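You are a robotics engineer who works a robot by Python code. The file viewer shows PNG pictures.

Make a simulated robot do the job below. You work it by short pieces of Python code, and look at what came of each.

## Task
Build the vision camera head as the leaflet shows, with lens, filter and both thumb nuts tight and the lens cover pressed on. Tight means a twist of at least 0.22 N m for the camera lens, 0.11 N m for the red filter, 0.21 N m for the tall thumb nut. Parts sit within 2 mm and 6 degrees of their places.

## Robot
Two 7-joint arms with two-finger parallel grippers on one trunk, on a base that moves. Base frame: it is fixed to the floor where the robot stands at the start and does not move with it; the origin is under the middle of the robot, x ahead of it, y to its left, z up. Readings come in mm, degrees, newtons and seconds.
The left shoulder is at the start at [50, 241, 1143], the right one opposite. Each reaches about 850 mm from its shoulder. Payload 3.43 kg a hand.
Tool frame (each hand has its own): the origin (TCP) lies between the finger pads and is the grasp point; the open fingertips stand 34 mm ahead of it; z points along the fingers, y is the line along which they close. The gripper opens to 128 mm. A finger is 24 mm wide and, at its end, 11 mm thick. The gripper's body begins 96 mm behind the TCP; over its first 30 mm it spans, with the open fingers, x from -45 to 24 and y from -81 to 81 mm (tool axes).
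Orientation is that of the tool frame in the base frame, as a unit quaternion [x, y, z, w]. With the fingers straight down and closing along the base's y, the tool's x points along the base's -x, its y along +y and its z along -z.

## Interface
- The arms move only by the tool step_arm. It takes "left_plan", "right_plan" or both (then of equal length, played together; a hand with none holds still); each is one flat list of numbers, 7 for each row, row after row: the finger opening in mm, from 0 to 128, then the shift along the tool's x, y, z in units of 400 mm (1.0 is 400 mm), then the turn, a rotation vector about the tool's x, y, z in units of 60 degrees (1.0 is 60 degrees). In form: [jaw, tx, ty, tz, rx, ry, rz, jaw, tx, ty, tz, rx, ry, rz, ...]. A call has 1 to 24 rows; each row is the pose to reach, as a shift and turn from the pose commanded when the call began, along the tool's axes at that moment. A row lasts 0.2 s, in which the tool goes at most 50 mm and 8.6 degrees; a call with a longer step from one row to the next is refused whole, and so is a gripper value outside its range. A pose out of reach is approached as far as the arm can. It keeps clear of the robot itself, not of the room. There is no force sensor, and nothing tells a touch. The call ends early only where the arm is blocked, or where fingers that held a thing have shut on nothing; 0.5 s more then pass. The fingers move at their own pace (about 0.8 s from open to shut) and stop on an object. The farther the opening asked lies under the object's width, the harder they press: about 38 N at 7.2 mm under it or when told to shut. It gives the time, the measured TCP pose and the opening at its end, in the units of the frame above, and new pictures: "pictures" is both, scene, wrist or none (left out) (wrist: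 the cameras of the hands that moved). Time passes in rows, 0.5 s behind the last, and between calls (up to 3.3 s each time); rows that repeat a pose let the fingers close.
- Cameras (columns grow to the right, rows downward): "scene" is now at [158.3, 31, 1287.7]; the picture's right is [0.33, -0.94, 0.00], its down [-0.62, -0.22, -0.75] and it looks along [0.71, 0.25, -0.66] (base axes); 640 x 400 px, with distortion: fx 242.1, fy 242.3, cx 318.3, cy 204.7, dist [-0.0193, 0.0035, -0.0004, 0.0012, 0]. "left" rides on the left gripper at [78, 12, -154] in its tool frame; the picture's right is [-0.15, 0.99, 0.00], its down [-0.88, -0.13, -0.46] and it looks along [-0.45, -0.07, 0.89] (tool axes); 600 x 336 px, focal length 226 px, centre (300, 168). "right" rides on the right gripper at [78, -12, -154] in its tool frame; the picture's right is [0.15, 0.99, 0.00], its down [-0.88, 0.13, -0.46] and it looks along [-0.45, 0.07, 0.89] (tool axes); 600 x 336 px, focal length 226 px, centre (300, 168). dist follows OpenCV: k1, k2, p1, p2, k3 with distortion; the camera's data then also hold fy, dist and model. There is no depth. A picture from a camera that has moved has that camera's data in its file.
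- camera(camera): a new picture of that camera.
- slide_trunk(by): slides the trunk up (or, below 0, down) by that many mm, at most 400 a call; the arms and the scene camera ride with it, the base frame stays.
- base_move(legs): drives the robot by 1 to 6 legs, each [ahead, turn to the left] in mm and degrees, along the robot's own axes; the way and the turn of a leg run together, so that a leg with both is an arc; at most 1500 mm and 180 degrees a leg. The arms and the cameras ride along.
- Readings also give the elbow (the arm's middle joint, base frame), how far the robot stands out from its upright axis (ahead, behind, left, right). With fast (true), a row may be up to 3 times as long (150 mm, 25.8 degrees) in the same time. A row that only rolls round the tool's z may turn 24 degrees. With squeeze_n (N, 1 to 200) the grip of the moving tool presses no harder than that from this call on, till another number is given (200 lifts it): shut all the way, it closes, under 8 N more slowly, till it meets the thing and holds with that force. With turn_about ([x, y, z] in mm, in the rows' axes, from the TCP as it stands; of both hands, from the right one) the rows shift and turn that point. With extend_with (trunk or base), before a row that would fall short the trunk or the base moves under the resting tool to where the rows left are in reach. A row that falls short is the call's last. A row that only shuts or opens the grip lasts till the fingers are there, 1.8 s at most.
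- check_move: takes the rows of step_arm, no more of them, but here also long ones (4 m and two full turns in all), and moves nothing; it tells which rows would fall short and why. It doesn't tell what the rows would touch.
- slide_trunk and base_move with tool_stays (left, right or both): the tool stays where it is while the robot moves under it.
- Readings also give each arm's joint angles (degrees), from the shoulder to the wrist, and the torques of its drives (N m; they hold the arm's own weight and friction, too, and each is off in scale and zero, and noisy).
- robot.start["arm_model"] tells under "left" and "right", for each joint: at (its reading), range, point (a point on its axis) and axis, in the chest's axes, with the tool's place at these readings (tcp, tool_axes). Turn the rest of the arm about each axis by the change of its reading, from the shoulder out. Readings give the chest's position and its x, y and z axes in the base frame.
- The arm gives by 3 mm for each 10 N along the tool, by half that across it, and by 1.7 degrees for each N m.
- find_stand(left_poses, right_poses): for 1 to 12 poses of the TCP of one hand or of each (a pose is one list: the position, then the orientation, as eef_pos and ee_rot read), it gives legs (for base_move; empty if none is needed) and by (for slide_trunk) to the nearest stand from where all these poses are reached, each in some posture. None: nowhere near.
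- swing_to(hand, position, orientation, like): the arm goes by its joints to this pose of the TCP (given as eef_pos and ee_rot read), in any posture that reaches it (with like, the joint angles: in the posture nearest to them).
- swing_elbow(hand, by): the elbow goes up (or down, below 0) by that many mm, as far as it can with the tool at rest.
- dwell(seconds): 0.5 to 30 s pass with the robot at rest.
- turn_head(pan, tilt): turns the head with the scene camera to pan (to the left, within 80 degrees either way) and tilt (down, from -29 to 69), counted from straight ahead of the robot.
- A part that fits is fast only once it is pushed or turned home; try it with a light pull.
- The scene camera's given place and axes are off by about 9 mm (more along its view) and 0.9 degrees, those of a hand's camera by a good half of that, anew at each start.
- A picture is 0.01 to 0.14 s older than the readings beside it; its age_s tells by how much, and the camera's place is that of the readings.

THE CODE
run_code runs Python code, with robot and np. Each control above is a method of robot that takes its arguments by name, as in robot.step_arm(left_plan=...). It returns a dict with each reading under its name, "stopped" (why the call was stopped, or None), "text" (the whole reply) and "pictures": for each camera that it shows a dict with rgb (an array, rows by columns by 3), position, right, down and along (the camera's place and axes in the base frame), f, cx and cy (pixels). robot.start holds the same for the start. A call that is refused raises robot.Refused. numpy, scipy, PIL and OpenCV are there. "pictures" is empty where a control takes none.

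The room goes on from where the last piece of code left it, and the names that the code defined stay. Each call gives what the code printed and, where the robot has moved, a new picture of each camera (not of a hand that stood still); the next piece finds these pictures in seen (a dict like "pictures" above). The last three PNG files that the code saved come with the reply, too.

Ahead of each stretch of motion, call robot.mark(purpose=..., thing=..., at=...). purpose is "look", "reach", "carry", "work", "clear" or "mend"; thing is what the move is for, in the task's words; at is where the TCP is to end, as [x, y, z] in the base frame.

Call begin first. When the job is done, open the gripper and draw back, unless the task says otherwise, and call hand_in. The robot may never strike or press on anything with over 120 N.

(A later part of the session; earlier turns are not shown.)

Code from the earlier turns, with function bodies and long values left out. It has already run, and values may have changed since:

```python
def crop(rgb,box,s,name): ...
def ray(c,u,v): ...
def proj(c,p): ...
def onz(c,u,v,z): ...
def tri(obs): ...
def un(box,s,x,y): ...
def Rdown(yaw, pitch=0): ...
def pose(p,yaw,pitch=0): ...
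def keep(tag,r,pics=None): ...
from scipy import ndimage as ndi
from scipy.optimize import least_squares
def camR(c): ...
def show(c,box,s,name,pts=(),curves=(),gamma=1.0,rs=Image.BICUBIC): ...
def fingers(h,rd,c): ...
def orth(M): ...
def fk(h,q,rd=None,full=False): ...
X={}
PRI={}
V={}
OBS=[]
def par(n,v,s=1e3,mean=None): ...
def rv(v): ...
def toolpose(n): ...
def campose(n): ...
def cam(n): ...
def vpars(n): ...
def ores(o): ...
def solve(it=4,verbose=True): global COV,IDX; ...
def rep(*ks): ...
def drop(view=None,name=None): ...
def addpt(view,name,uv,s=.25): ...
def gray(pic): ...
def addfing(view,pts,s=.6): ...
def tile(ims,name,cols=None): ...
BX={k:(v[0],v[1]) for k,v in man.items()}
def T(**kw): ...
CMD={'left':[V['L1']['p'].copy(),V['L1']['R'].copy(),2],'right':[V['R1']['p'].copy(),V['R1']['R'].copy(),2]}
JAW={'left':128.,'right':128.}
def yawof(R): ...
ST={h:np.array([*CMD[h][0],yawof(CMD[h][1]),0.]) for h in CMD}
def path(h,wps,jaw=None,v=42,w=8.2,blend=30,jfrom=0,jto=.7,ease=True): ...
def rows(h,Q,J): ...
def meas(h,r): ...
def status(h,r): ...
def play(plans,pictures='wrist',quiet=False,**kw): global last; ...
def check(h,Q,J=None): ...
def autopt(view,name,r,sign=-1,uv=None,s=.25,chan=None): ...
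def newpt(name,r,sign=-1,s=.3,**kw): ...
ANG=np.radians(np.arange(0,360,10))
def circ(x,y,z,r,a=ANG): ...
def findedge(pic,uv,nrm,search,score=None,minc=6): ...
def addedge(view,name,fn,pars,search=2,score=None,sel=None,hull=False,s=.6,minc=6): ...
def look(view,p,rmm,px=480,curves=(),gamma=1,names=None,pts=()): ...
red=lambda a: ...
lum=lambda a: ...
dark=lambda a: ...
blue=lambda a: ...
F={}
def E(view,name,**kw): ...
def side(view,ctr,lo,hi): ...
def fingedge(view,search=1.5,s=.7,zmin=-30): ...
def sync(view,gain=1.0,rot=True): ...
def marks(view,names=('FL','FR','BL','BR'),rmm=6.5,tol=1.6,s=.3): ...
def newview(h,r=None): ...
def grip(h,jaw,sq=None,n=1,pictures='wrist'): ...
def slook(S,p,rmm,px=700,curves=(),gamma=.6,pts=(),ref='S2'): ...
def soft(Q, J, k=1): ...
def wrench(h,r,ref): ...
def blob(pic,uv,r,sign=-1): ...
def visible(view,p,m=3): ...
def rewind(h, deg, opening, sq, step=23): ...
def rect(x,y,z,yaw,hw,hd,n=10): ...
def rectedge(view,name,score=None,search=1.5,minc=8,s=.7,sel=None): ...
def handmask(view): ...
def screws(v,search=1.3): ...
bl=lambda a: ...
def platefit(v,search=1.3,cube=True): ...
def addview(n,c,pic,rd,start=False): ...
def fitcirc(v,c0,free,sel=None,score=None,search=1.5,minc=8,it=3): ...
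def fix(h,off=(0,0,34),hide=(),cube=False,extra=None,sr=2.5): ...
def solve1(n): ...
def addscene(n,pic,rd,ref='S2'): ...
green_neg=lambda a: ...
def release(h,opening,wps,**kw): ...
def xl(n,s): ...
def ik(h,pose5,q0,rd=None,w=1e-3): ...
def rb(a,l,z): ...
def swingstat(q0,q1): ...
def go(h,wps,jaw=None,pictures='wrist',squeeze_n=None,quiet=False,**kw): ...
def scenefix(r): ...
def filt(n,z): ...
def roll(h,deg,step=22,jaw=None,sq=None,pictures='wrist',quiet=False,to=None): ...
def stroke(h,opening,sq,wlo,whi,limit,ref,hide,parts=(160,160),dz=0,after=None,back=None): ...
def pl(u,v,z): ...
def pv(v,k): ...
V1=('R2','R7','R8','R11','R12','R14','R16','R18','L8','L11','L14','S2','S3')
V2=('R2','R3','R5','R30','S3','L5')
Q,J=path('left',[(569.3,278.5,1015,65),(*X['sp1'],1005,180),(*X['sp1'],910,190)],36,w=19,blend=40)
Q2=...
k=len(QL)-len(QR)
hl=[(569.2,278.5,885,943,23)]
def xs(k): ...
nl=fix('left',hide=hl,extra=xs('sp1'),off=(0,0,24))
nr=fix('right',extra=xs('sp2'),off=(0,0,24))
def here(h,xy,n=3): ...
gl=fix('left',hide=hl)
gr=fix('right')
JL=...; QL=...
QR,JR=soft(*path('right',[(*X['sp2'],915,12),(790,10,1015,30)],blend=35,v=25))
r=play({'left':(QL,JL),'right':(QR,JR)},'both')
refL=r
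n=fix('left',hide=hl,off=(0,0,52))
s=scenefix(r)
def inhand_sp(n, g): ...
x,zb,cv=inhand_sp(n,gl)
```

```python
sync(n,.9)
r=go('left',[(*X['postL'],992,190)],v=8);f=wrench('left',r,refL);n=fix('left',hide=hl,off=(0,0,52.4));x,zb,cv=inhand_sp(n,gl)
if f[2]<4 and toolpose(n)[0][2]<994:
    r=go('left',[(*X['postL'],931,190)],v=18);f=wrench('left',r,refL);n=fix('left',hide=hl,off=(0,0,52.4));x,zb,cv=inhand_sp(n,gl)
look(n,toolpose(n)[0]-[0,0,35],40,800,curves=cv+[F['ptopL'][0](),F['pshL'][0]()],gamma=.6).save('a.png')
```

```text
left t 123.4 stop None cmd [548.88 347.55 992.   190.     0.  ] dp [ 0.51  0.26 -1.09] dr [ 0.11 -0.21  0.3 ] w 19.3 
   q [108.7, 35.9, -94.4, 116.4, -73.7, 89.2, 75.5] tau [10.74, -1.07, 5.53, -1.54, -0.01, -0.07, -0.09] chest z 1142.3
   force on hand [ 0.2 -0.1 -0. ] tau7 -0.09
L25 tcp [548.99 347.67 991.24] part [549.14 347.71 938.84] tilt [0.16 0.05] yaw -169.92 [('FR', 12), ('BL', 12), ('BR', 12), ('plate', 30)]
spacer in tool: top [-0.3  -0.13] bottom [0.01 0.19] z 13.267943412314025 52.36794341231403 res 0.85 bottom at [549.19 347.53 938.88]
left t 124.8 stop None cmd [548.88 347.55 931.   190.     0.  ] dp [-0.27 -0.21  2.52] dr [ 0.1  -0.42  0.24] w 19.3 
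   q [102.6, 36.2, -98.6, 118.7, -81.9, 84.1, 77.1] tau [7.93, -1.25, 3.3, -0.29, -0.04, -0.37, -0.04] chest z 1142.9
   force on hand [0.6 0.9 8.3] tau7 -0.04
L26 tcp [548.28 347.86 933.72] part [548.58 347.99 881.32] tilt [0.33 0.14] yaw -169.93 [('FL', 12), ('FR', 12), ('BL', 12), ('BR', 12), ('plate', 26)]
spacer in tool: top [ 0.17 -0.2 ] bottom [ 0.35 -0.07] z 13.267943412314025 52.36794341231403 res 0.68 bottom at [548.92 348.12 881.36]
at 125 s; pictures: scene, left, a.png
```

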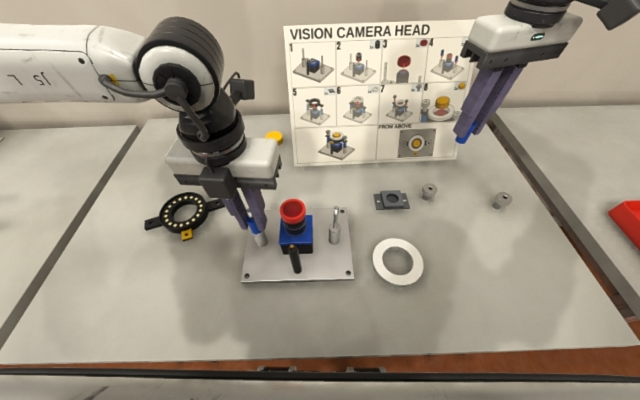

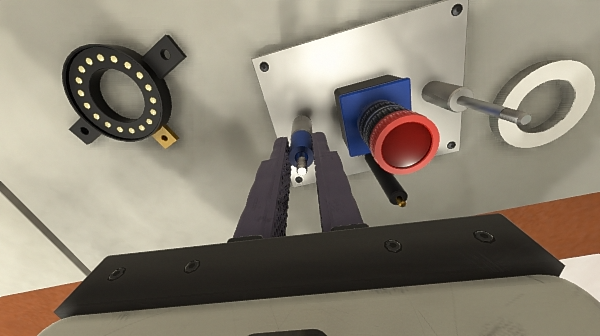

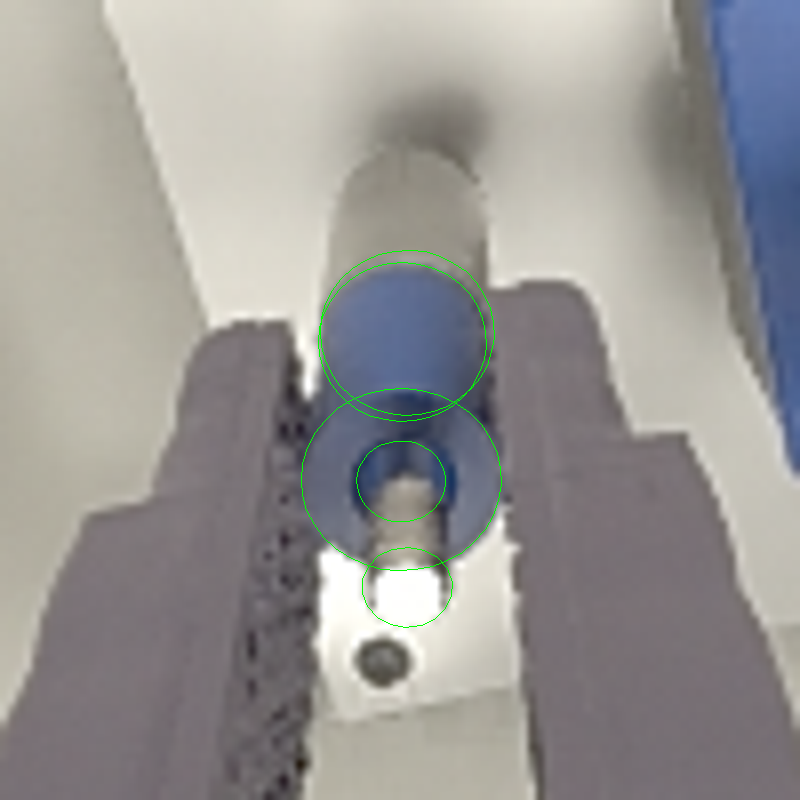

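```python
for v,k in(('R2','R'),('L2','L'),('L3','L'),('R7','L'),('R2','L'),('L26','R'),('R3','R')):
    print(v,fitcirc(v,[*X['post'+k],880.5,10.3],[2,3],side(v,X['post'+k],-1,.8),lum,2,10))
par('ring',[573,541,836,37.5,34.5])   # centre, height of the LED face, yaw (tab at yaw+180), LED radius
tile([look(v,X['ring'],95,640,gamma=.55) for v in('L26','L24','L7','R14','L6','S3')],'a.png',3)
```

```text
R2 (array([589.53, 209.41, 881.76,  10.05]), 57, 0.24)
L2 (array([548.88, 347.55, 880.48,  11.01]), 52, 0.25)
L3 (array([548.88, 347.55, 880.04,  11.15]), 55, 0.13)
R7 (array([548.88, 347.55, 880.71,  10.05]), 57, 0.25)
R2 (array([548.88, 347.55, 880.04,  10.14]), 58, 0.6)
L26 (array([589.53, 209.41, 881.14,   9.84]), 55, 0.26)
R3 (array([589.53, 209.41, 880.26,  10.81]), 54, 0.46)
at 125 s; pictures: a.png
```

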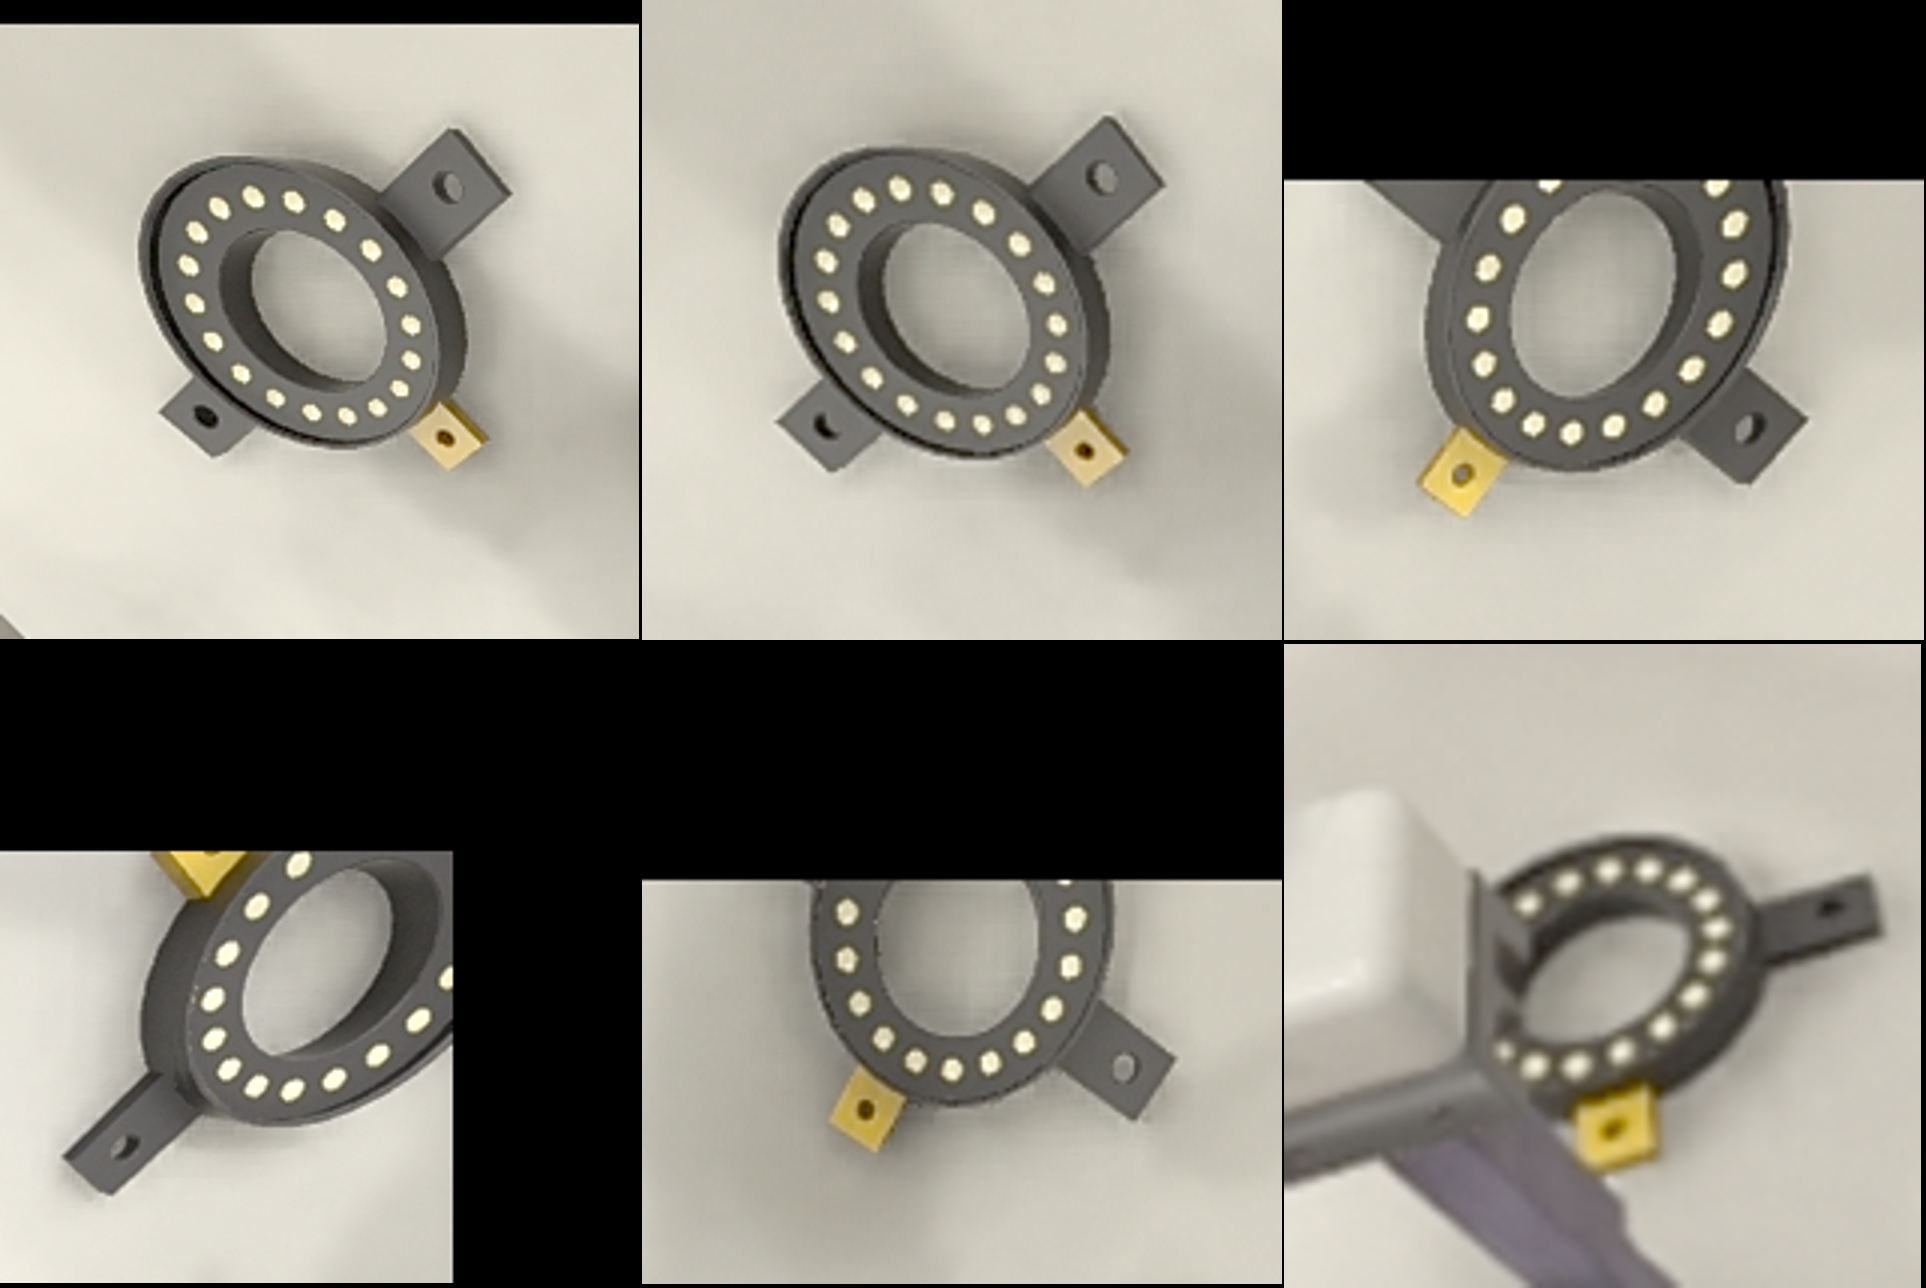

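```python
X['post'][2]=880.7;PRI['post'][0][2]=880.7
def leds_local(r): a=np.radians(np.arange(16)*22.5);return np.c_[r*np.cos(a),r*np.sin(a),np.zeros(16)]
def leds(): x=X['ring'];return leds_local(x[4])@rv([0,0,x[3]]).T+x[:3]
def findleds(v,P3,tol):
    c=cam(v);uv=proj(c,P3);g=gray(V[v]['pic']);idx=[];out=[];M=handmask(v)
    lab,k=ndi.label(g>130);ar=np.bincount(lab.ravel());cm=np.array(ndi.center_of_mass(g>130,lab,range(1,k+1)))[:,::-1]
    for i,(u,p) in enumerate(zip(uv,P3)):
        sc=c['f']/((p-c['position'])@c['along']);d=np.linalg.norm(cm-u,axis=1);j=d.argmin()
        if d[j]<tol*sc and 4*sc*sc<ar[j+1]<40*sc*sc and 4<cm[j,0]<g.shape[1]-5 and 4<cm[j,1]<g.shape[0]-5 and not M[int(cm[j,1]),int(cm[j,0])]:
            idx.append(i);out.append(blob(V[v]['pic'],cm[j],4.8*sc,1))
    return np.array(idx,int),np.array(out)
def addleds(v,tol=4):
    idx,uv=findleds(v,leds(),tol);drop(v,'leds')
    if len(idx): OBS.append(dict(view=v,name='leds',fn=lambda:leds()[idx],pars=['ring'],uv=uv,s=.35,hub=.3))
    return len(idx)
X['ring'][:2]=onz(cam('L1'),*un(*BX['L1'],1115,207),836)[:2];print(X['ring'])
for v in V: drop(v,'tabh')
for tol in(6,4,3):
    print([addleds(v,tol) for v in('L1','L26','L25','L24','L7','L6','R14','R18','R22','S2','S1','R1','R28')]);solve(1,False)
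rep('ring','he_left','he_right');print([(o['view'],round(float(np.std(ores(o)*o['s'])),2)) for o in OBS if o['name']=='leds'])
def ringcurves(p,R,dl=-14.,de=-8.):
    L=[circ(0,0,3,45),circ(0,0,dl,45),circ(0,0,0,26),circ(0,72,de,4.5),circ(0,-72,de,4.5),circ(-60,0,de,3.5)]
    return [k@R.T+p for k in L]
tile([look(v,X['ring'],80,640,gamma=.55,curves=ringcurves(X['ring'][:3],rv([0,0,X['ring'][3]])),pts=leds()) for v in('L26','L24','L7','R14','L6','S2')],'a.png',3)
pc=[circ(*pl(-60,0,0)[:2],z,r_) for z,r_ in((920.5,7),(928,2.7),(831,7))]
tile([look(v,pl(-60,0,915),25,450,gamma=.55,curves=pc) for v in('L22','L26','R14','R7','L21','L11','R8','L2')],'b.png',4)
```

```text
[572.54 547.1  836.    37.5   34.5 ]
[8, 12, 11, 11, 11, 6, 0, 1, 0, 13, 13, 5, 1]
[6, 10, 10, 10, 7, 5, 0, 1, 0, 8, 8, 4, 0]
[4, 5, 6, 6, 5, 3, 0, 0, 0, 6, 7, 4, 0]
ring [573.8  547.71 837.13  36.91  36.37] +- [0.24 0.27 0.7  0.23 0.17]
he_left [-3.03 -1.12  2.77  0.33 -0.15  0.06] +- [0.22 0.19 0.54 0.04 0.05 0.07]
he_right [-6.94  3.03  8.22  0.27 -0.06 -0.69] +- [0.18 0.16 0.54 0.03 0.04 0.06]
[('L1', 0.41), ('L26', 0.99), ('L25', 0.91), ('L24', 0.89), ('L7', 1.03), ('L6', 0.54), ('S2', 0.56), ('S1', 0.59), ('R1', 0.34)]
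at 125 s; pictures: a.png, b.png
```

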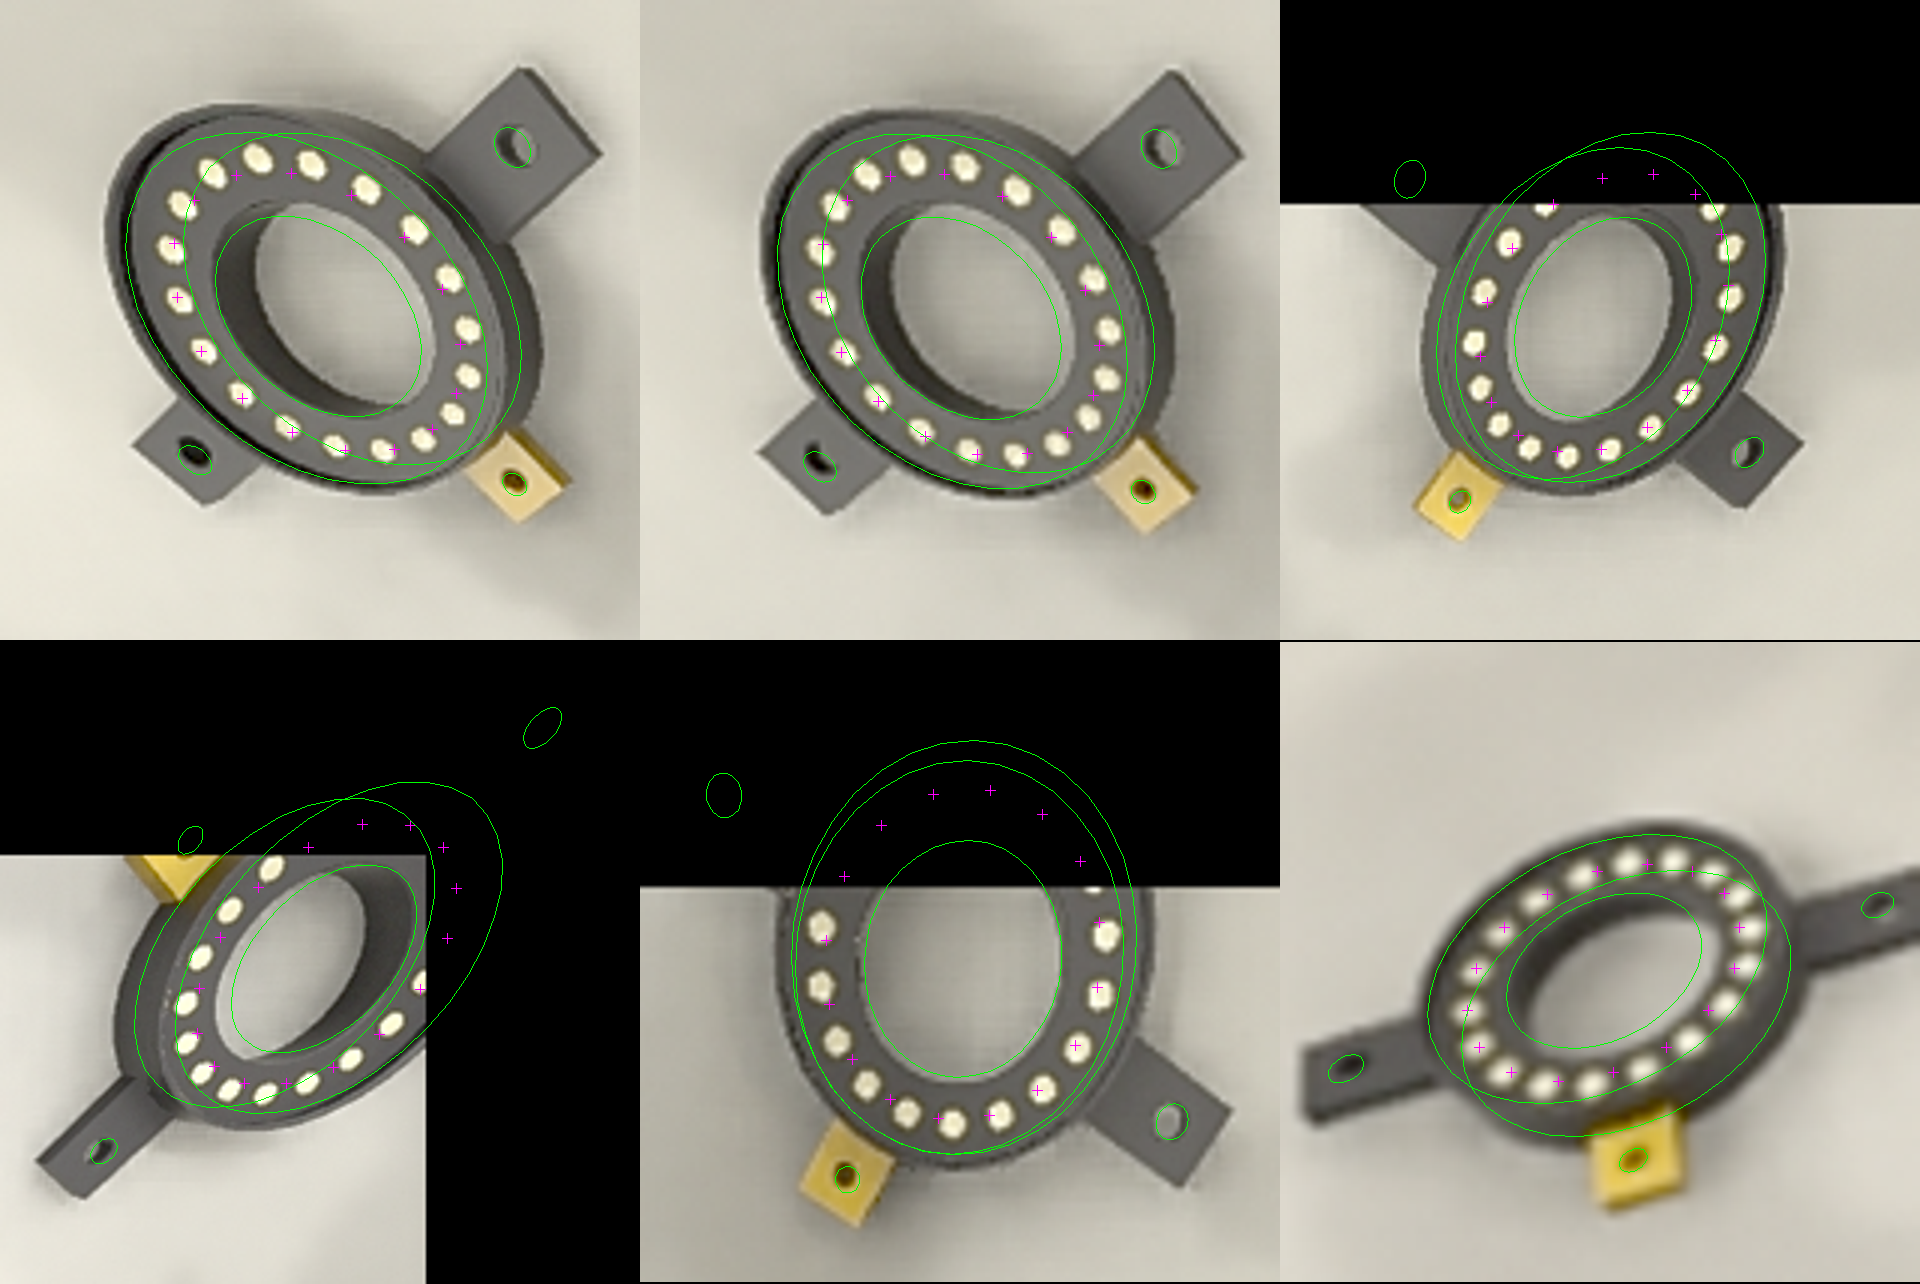

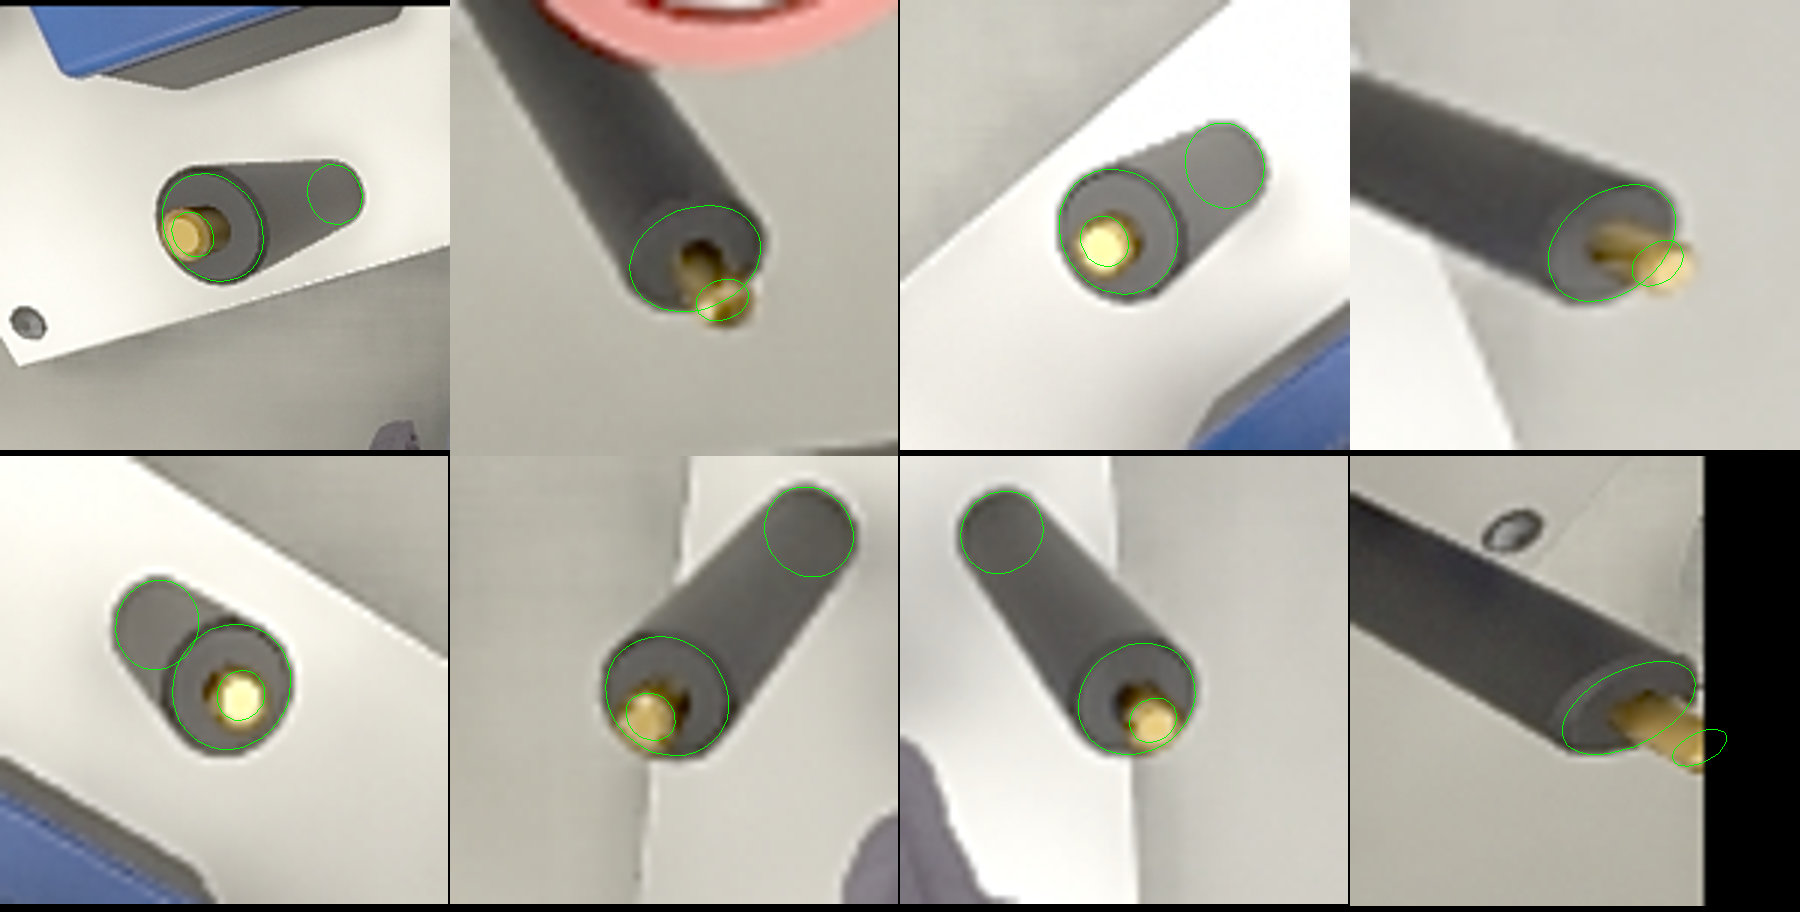

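```python
def leds_local(r): a=np.radians(np.arange(18)*20);return np.c_[r*np.cos(a),r*np.sin(a),np.zeros(18)]
X['ring'][:]=[573.8,547.7,837,37,38]
for tol in(6,4,3):
    print([addleds(v,tol) for v in('L1','L26','L25','L24','L7','L6','R14','R18','R22','S2','S1','R1','R28')]);solve(1,False)
rep('ring','he_left','he_right');print([(o['view'],round(float(np.std(ores(o)*o['s'])),2)) for o in OBS if o['name']=='leds'])
def ringcurves(p,R,dl=-16.,de=-9.):
    L=[circ(0,0,3,50),circ(0,0,dl,50),circ(0,0,0,29),circ(0,0,3,47.5),circ(0,72,de,4.5),circ(0,-72,de,4.5),circ(-60,0,de,3.5)]
    return [k@R.T+p for k in L]
tile([look(v,X['ring'],80,640,gamma=.55,curves=ringcurves(X['ring'][:3],rv([0,0,X['ring'][3]])),pts=leds()) for v in('L26','L24','L7','R14','L6','L2')],'a.png',3)
```

```text
[8, 9, 9, 10, 4, 3, 6, 6, 5, 16, 17, 6, 1]
[9, 5, 6, 5, 5, 4, 6, 5, 6, 9, 10, 1, 0]
[12, 18, 18, 18, 13, 11, 8, 10, 10, 18, 18, 5, 1]
ring [574.98 547.72 834.82  45.98  37.97] +- [0.19 0.22 0.6  0.07 0.05]
he_left [-3.08 -1.07  2.74  0.34 -0.14  0.07] +- [0.22 0.19 0.54 0.03 0.05 0.07]
he_right [-6.92  3.03  8.24  0.27 -0.07 -0.7 ] +- [0.18 0.15 0.54 0.03 0.04 0.06]
[('L1', 0.11), ('L26', 0.05), ('L25', 0.06), ('L24', 0.05), ('L7', 0.1), ('L6', 0.07), ('R14', 0.04), ('R18', 0.06), ('R22', 0.04), ('S2', 0.05), ('S1', 0.07), ('R1', 0.08), ('R28', 0.03)]
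at 125 s; pictures: a.png
```

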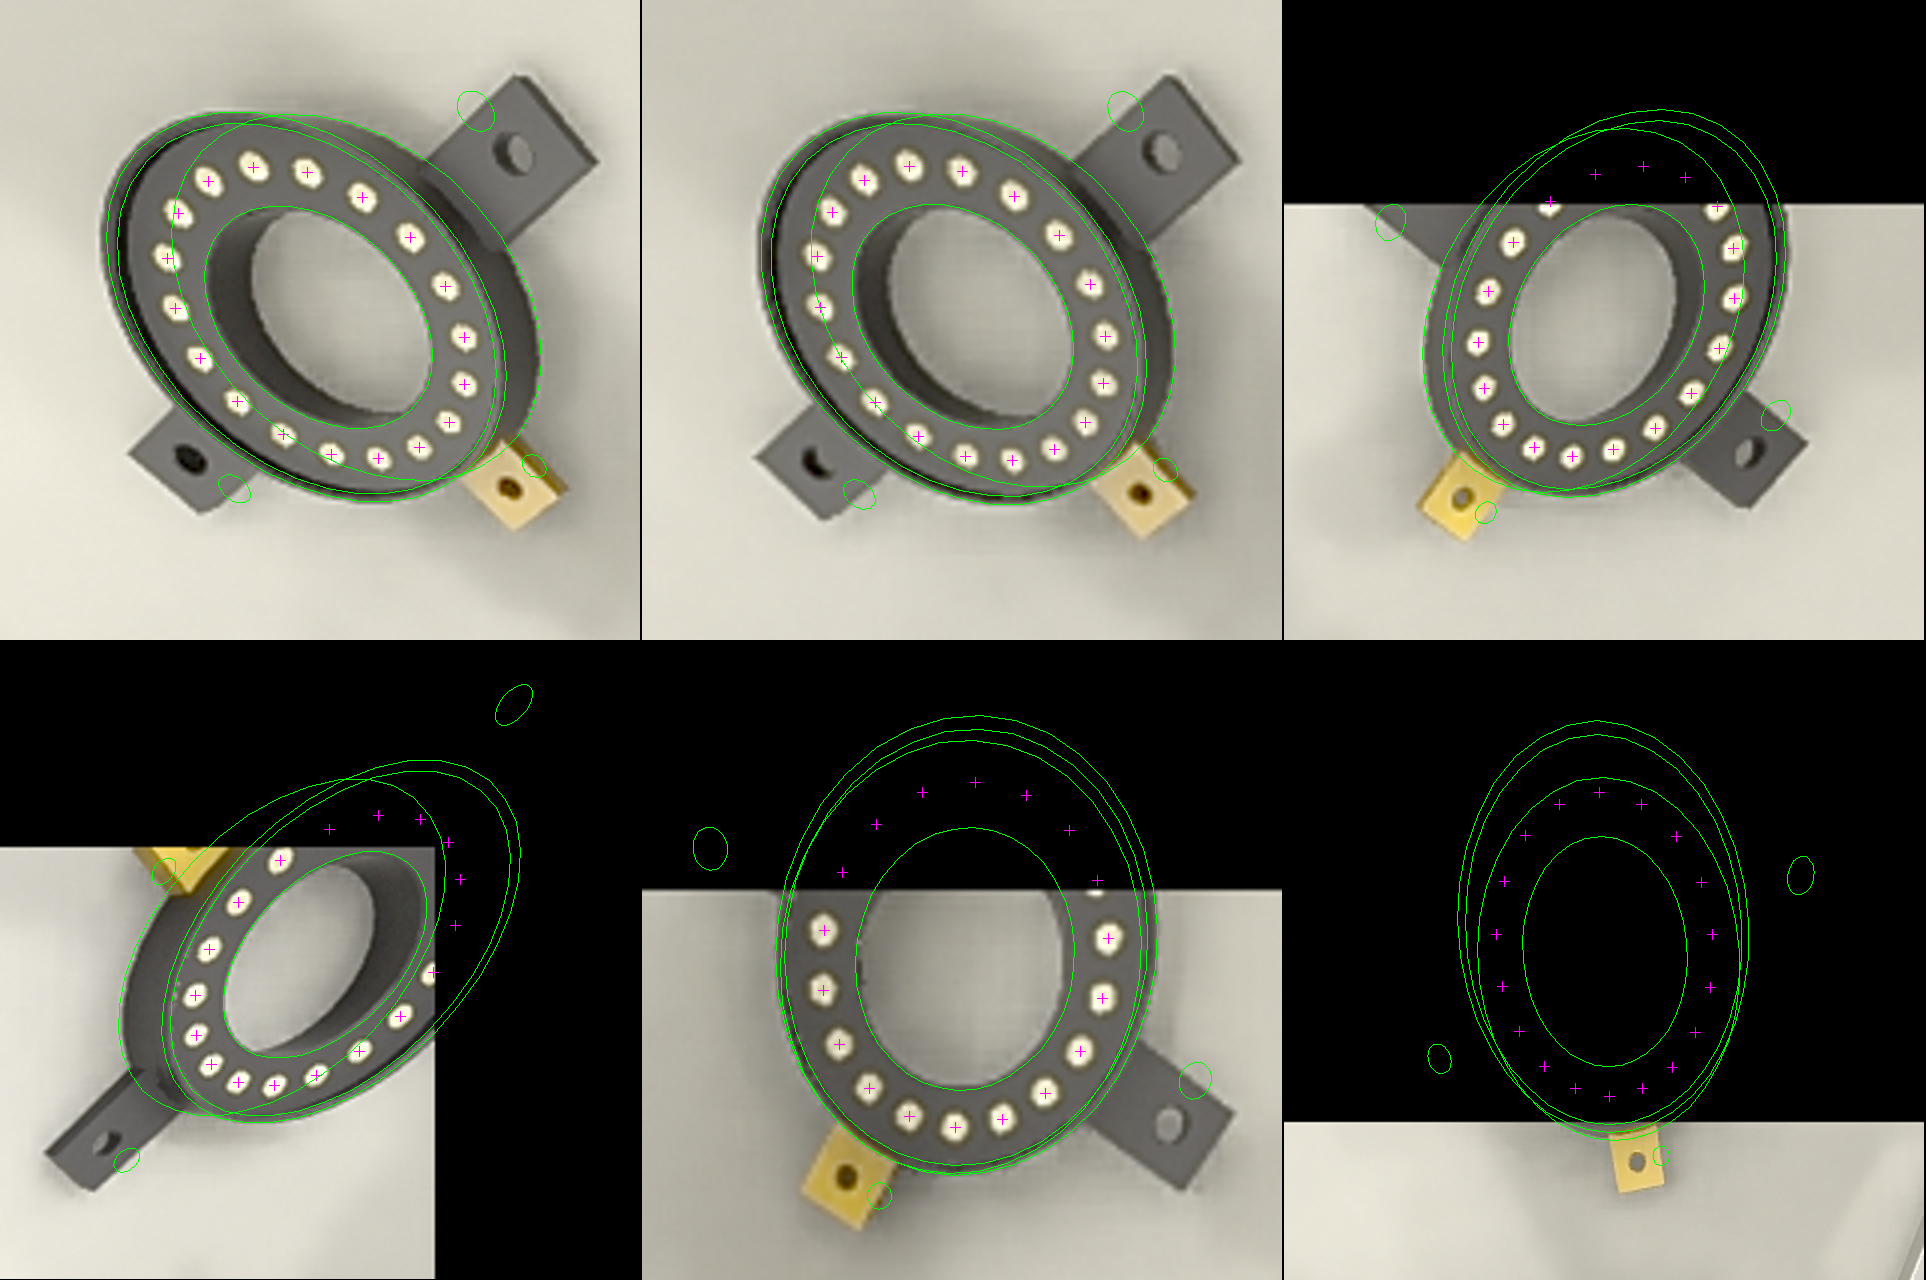

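```python
def leds_local(r): a=np.radians(np.arange(18)*20+10);return np.c_[r*np.cos(a),r*np.sin(a),np.zeros(18)]
X['ring'][3]-=10
robot.mark(purpose='clear',thing='spacer',at=[*X['postL'],1005])
r=grip('left',34,pictures=None)
yl=X['ring'][3]+132
QL,JL=soft(*path('left',[(*X['postL'],1025,190),(*X['ring'][:2],975,yl),(*X['ring'][:2],860,yl)],116,blend=35,jfrom=.2,v=38))
QR,JR=soft(*path('right',[(*X['postR'],1030,60),(*X['postR'],1004,60)],blend=25,v=36))
k=len(QL)-len(QR);QR=np.vstack([np.repeat(ST['right'][None],k,0),QR]);JR=np.zeros(len(QR))
a,b=check('left',QL,JL),check('right',QR,JR);print(len(QL),a,b);assert a.startswith('every') and b.startswith('every')
robot.mark(purpose='carry',thing='spacer',at=[*X['postR'],933])
r=play({'left':(QL,JL),'right':(QR,JR)},'both');ref=r
nl=fix('left',hide=hl,extra=lambda n,s:addleds(n),off=(0,0,25));print(X['ring'])
n=fix('right',hide=hl,off=(0,0,52));s=scenefix(r)
x,zb,cv=inhand_sp(n,gr);print(X['postR'])
sl=[circ(*X['postL'],z,10) for z in(880.7,920)]
tile([look(n,[*X['postR'],960],40,600,curves=cv+[F['ptopR'][0](),F['pshR'][0]()],gamma=.6),look(s,[*X['postR'],960],40,600,curves=cv+[F['ptopR'][0]()],gamma=.6),look(n,[*X['postL'],905],40,600,curves=sl,gamma=.6)],'a.png')
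```

```text
left t 125.8 stop None cmd [548.88 347.55 931.   190.     0.  ] dp [ 0.12  1.35 -0.8 ] dr [-0.03  0.34  0.21] w 34.5 
   q [102.1, 36.1, -98.9, 118.5, -82.0, 83.9, 76.9] tau [10.87, -0.07, 5.5, -0.37, -0.09, -0.16, -0.03] chest z 1143.2
13 every row is in reach every row is in reach
left t 128.9 stop None cmd [574.98 547.72 860.   167.98   0.  ] dp [ 0.11  0.56 -1.63] dr [-0.16 -0.14 -0.01] w 116.0 
   q [92.4, 59.6, -101.8, 104.7, -91.2, 80.1, 18.5] tau [10.32, -0.1, 5.93, 0.1, -0.07, -0.16, -0.12] chest z 1143.6
right t 128.9 stop None cmd [ 589.53  209.41 1004.     60.      0.  ] dp [-1.52  1.47  0.01] dr [ 0.11 -0.15 -0.31] w 19.1 
   q [102.4, 19.3, -85.6, 105.7, -76.4, 94.8, -137.6] tau [13.47, 0.9, 5.92, -1.47, 0.01, 0.13, -0.04] chest z 1143.6
L27 tcp [574.78 547.19 859.25] part [574.83 547.12 834.25] tilt [ 0.11 -0.17] yaw 167.87 [('FL', 12), ('BL', 12), ('leds', 18)]
[574.98 547.72 834.82  35.98  37.97]
R33 tcp [ 587.6   210.9  1003.61] part [587.71 210.95 951.61] tilt [0.12 0.06] yaw 59.48 [('FL', 12), ('FR', 12), ('BR', 12), ('plate', 19)]
spacer in tool: top [-0.67 -0.2 ] bottom [-0.99  0.02] z 13.58695440482893 52.68695440482893 res 0.13 bottom at [588.2  211.81 950.93]
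[589.53 209.41]
at 129 s; pictures: scene, right, left, a.png
```

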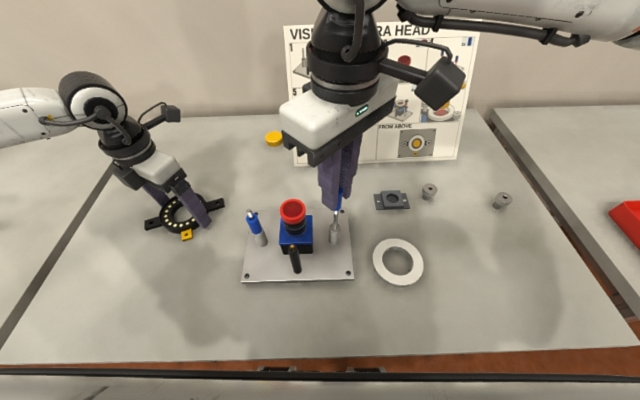

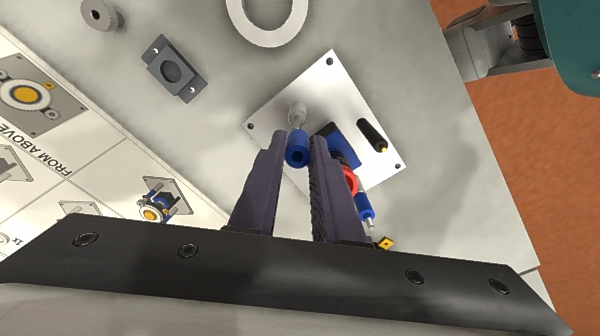

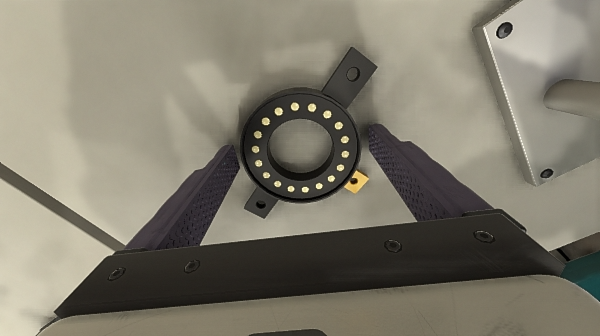

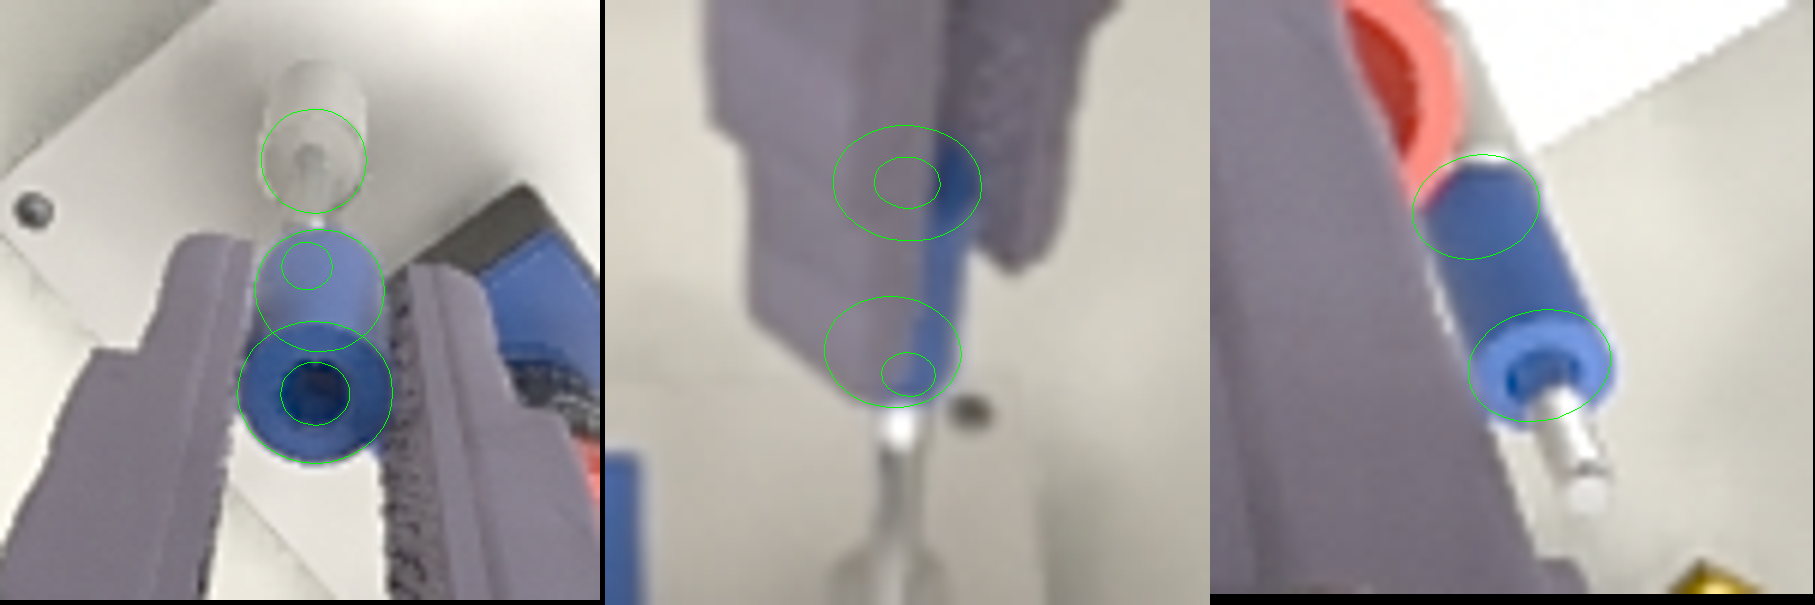

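```python
sync(n,.9);off=np.array([-.9,0,52.7])
tg=X['postR']-(Rdown(60).as_matrix()@off)[:2]
r=go('right',[(*tg,1001,60),(*tg,992,60)],v=6,blend=2);f=wrench('right',r,ref);n=fix('right',hide=hl,off=off);x,zb,cv=inhand_sp(n,gr)
if f[2]<4 and toolpose(n)[0][2]<994.5:
    r=go('right',[(*tg,933.5,60)],v=18);f=wrench('right',r,ref);n=fix('right',hide=hl,off=off);x,zb,cv=inhand_sp(n,gr)
look(n,toolpose(n)[0]-[0,0,35],40,800,curves=cv+[F['ptopR'][0](),F['pshR'][0]()],gamma=.6).save('a.png')
```

```text
right t 129.9 stop None cmd [589.08 208.63 992.    60.     0.  ] dp [ 0.58 -1.37 -0.06] dr [ 0.13 -0.01  0.09] w 19.1 
   q [101.2, 20.0, -86.3, 106.5, -77.8, 94.0, -138.3] tau [13.22, 0.87, 5.64, -0.9, -0.09, 0.21, -0.03] chest z 1143.6
   force on hand [0.2 0.3 0.8] tau7 -0.03
R34 tcp [589.92 207.79 992.18] part [590.43 208.76 939.49] tilt [0.05 0.21] yaw 59.92 [('FL', 12), ('FR', 12), ('BR', 12), ('plate', 17)]
spacer in tool: top [-0.78 -0.43] bottom [-0.94 -0.09] z 13.58695440482893 52.68695440482893 res 0.25 bottom at [590.52 208.75 939.5 ]
right t 131.4 stop None cmd [589.08 208.63 933.5   60.     0.  ] dp [-0.25 -0.16  1.36] dr [-0.09 -0.06  0.33] w 19.1 
   q [95.7, 20.0, -90.9, 108.3, -84.6, 89.5, -137.5] tau [13.35, 1.01, 5.71, -0.64, -0.05, 0.34, 0.0] chest z 1143.6
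   force on hand [ 0.5  0.9 -0.1] tau7 0.0
R35 tcp [589.44 208.4  935.13] part [590.   209.1  882.43] tilt [ 0.12 -0.09] yaw 59.98 [('FL', 12), ('FR', 12), ('BR', 12), ('plate', 17)]
spacer in tool: top [-0.51 -1.2 ] bottom [0.51 0.22] z 13.58695440482893 52.68695440482893 res 0.3 bottom at [589.1  207.99 882.45]
at 131 s; pictures: scene, right, a.png
```

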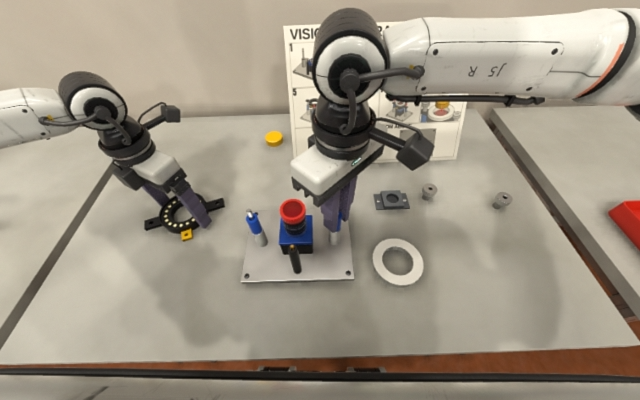

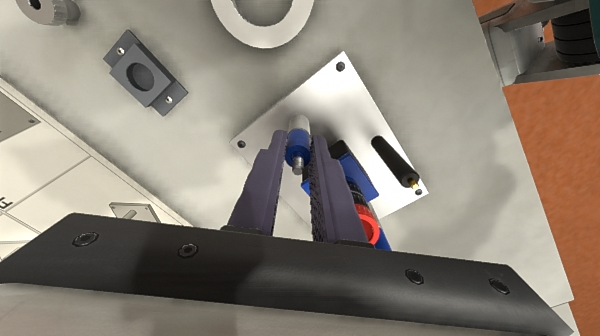

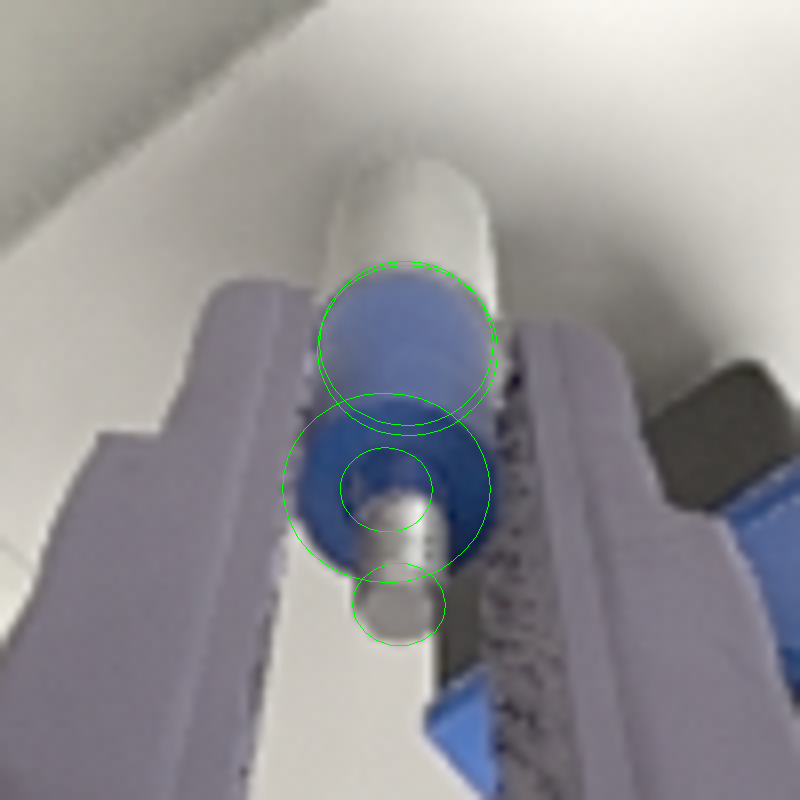

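```python
sync(nl,.8)
QR=np.repeat(ST['right'][None],4,0);QR[:,2]-=1.6;JR=np.array([0,0,34,34.])
QL=np.repeat(np.array([[*X['ring'][:2],857.5,yl,0]]),4,0);JL=np.array([116,116,0,0.])
r=play({'left':(QL,JL),'right':(QR,JR)},'wrist',squeeze_n=25)
gl=fix('left',hide=hl)
def ringpose(n,p0,R0,tol=4,verbose=True):
    c=cam(n);L=leds_local(X['ring'][4])
    for it in range(2):
        idx,uv=findleds(n,L@R0.T+p0,tol)
        so=least_squares(lambda x:np.r_[(proj(c,L[idx]@(rv(x[3:])@R0).T+p0+x[:3])-uv).ravel()/.1,x[3:5]/3],np.zeros(6)+1e-3,loss='soft_l1')
        p0=p0+so.x[:3];R0=rv(so.x[3:])@R0
    if verbose: print('ring',p0,'yaw %.2f'%np.degrees(np.arctan2(R0[1,0],R0[0,0])),'tilt',np.degrees(R0[:2,2]),len(idx),'res %.2f'%(np.std(so.fun)*.1))
    return p0,R0
pr,Rr=ringpose(gl,X['ring'][:3],rv([0,0,X['ring'][3]]));p,R=toolpose(gl);HELD=(R.T@(pr-p),R.T@Rr);print(HELD[0]);rep('white')
```

```text
left t 133.5 stop None cmd [574.98 547.72 857.5  167.98   0.  ] dp [-0.67  1.15 -0.4 ] dr [ 0.31  0.03 -0.  ] w 99.4 
   q [92.2, 59.4, -101.9, 104.7, -91.7, 80.2, 18.8] tau [10.68, -0.74, 6.02, 0.0, 0.05, -0.05, -0.04] chest z 1143.6
right t 133.5 stop None cmd [589.08 208.63 931.9   60.     0.  ] dp [ 1.16 -0.11  0.5 ] dr [-0.13 -0.13  0.37] w 34.2 
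   q [95.5, 20.0, -91.0, 108.3, -84.8, 89.4, -137.5] tau [13.66, 0.81, 5.99, -0.7, 0.05, 0.13, -0.05] chest z 1143.6
L28 tcp [574.52 548.27 857.14] part [574.54 548.46 823.14] tilt [0.03 0.32] yaw 167.91 [('FL', 12), ('BL', 12)]
ring [574.77 548.26 834.47] yaw 36.10 tilt [-0.02  0.03] 18 res 0.05
[ 0.26  0.08 22.67]
white [576.82  82.99 833.44  47.06  28.94] +- [0.13 0.13 0.57 0.06 0.07]
at 134 s; pictures: scene, right, left
```

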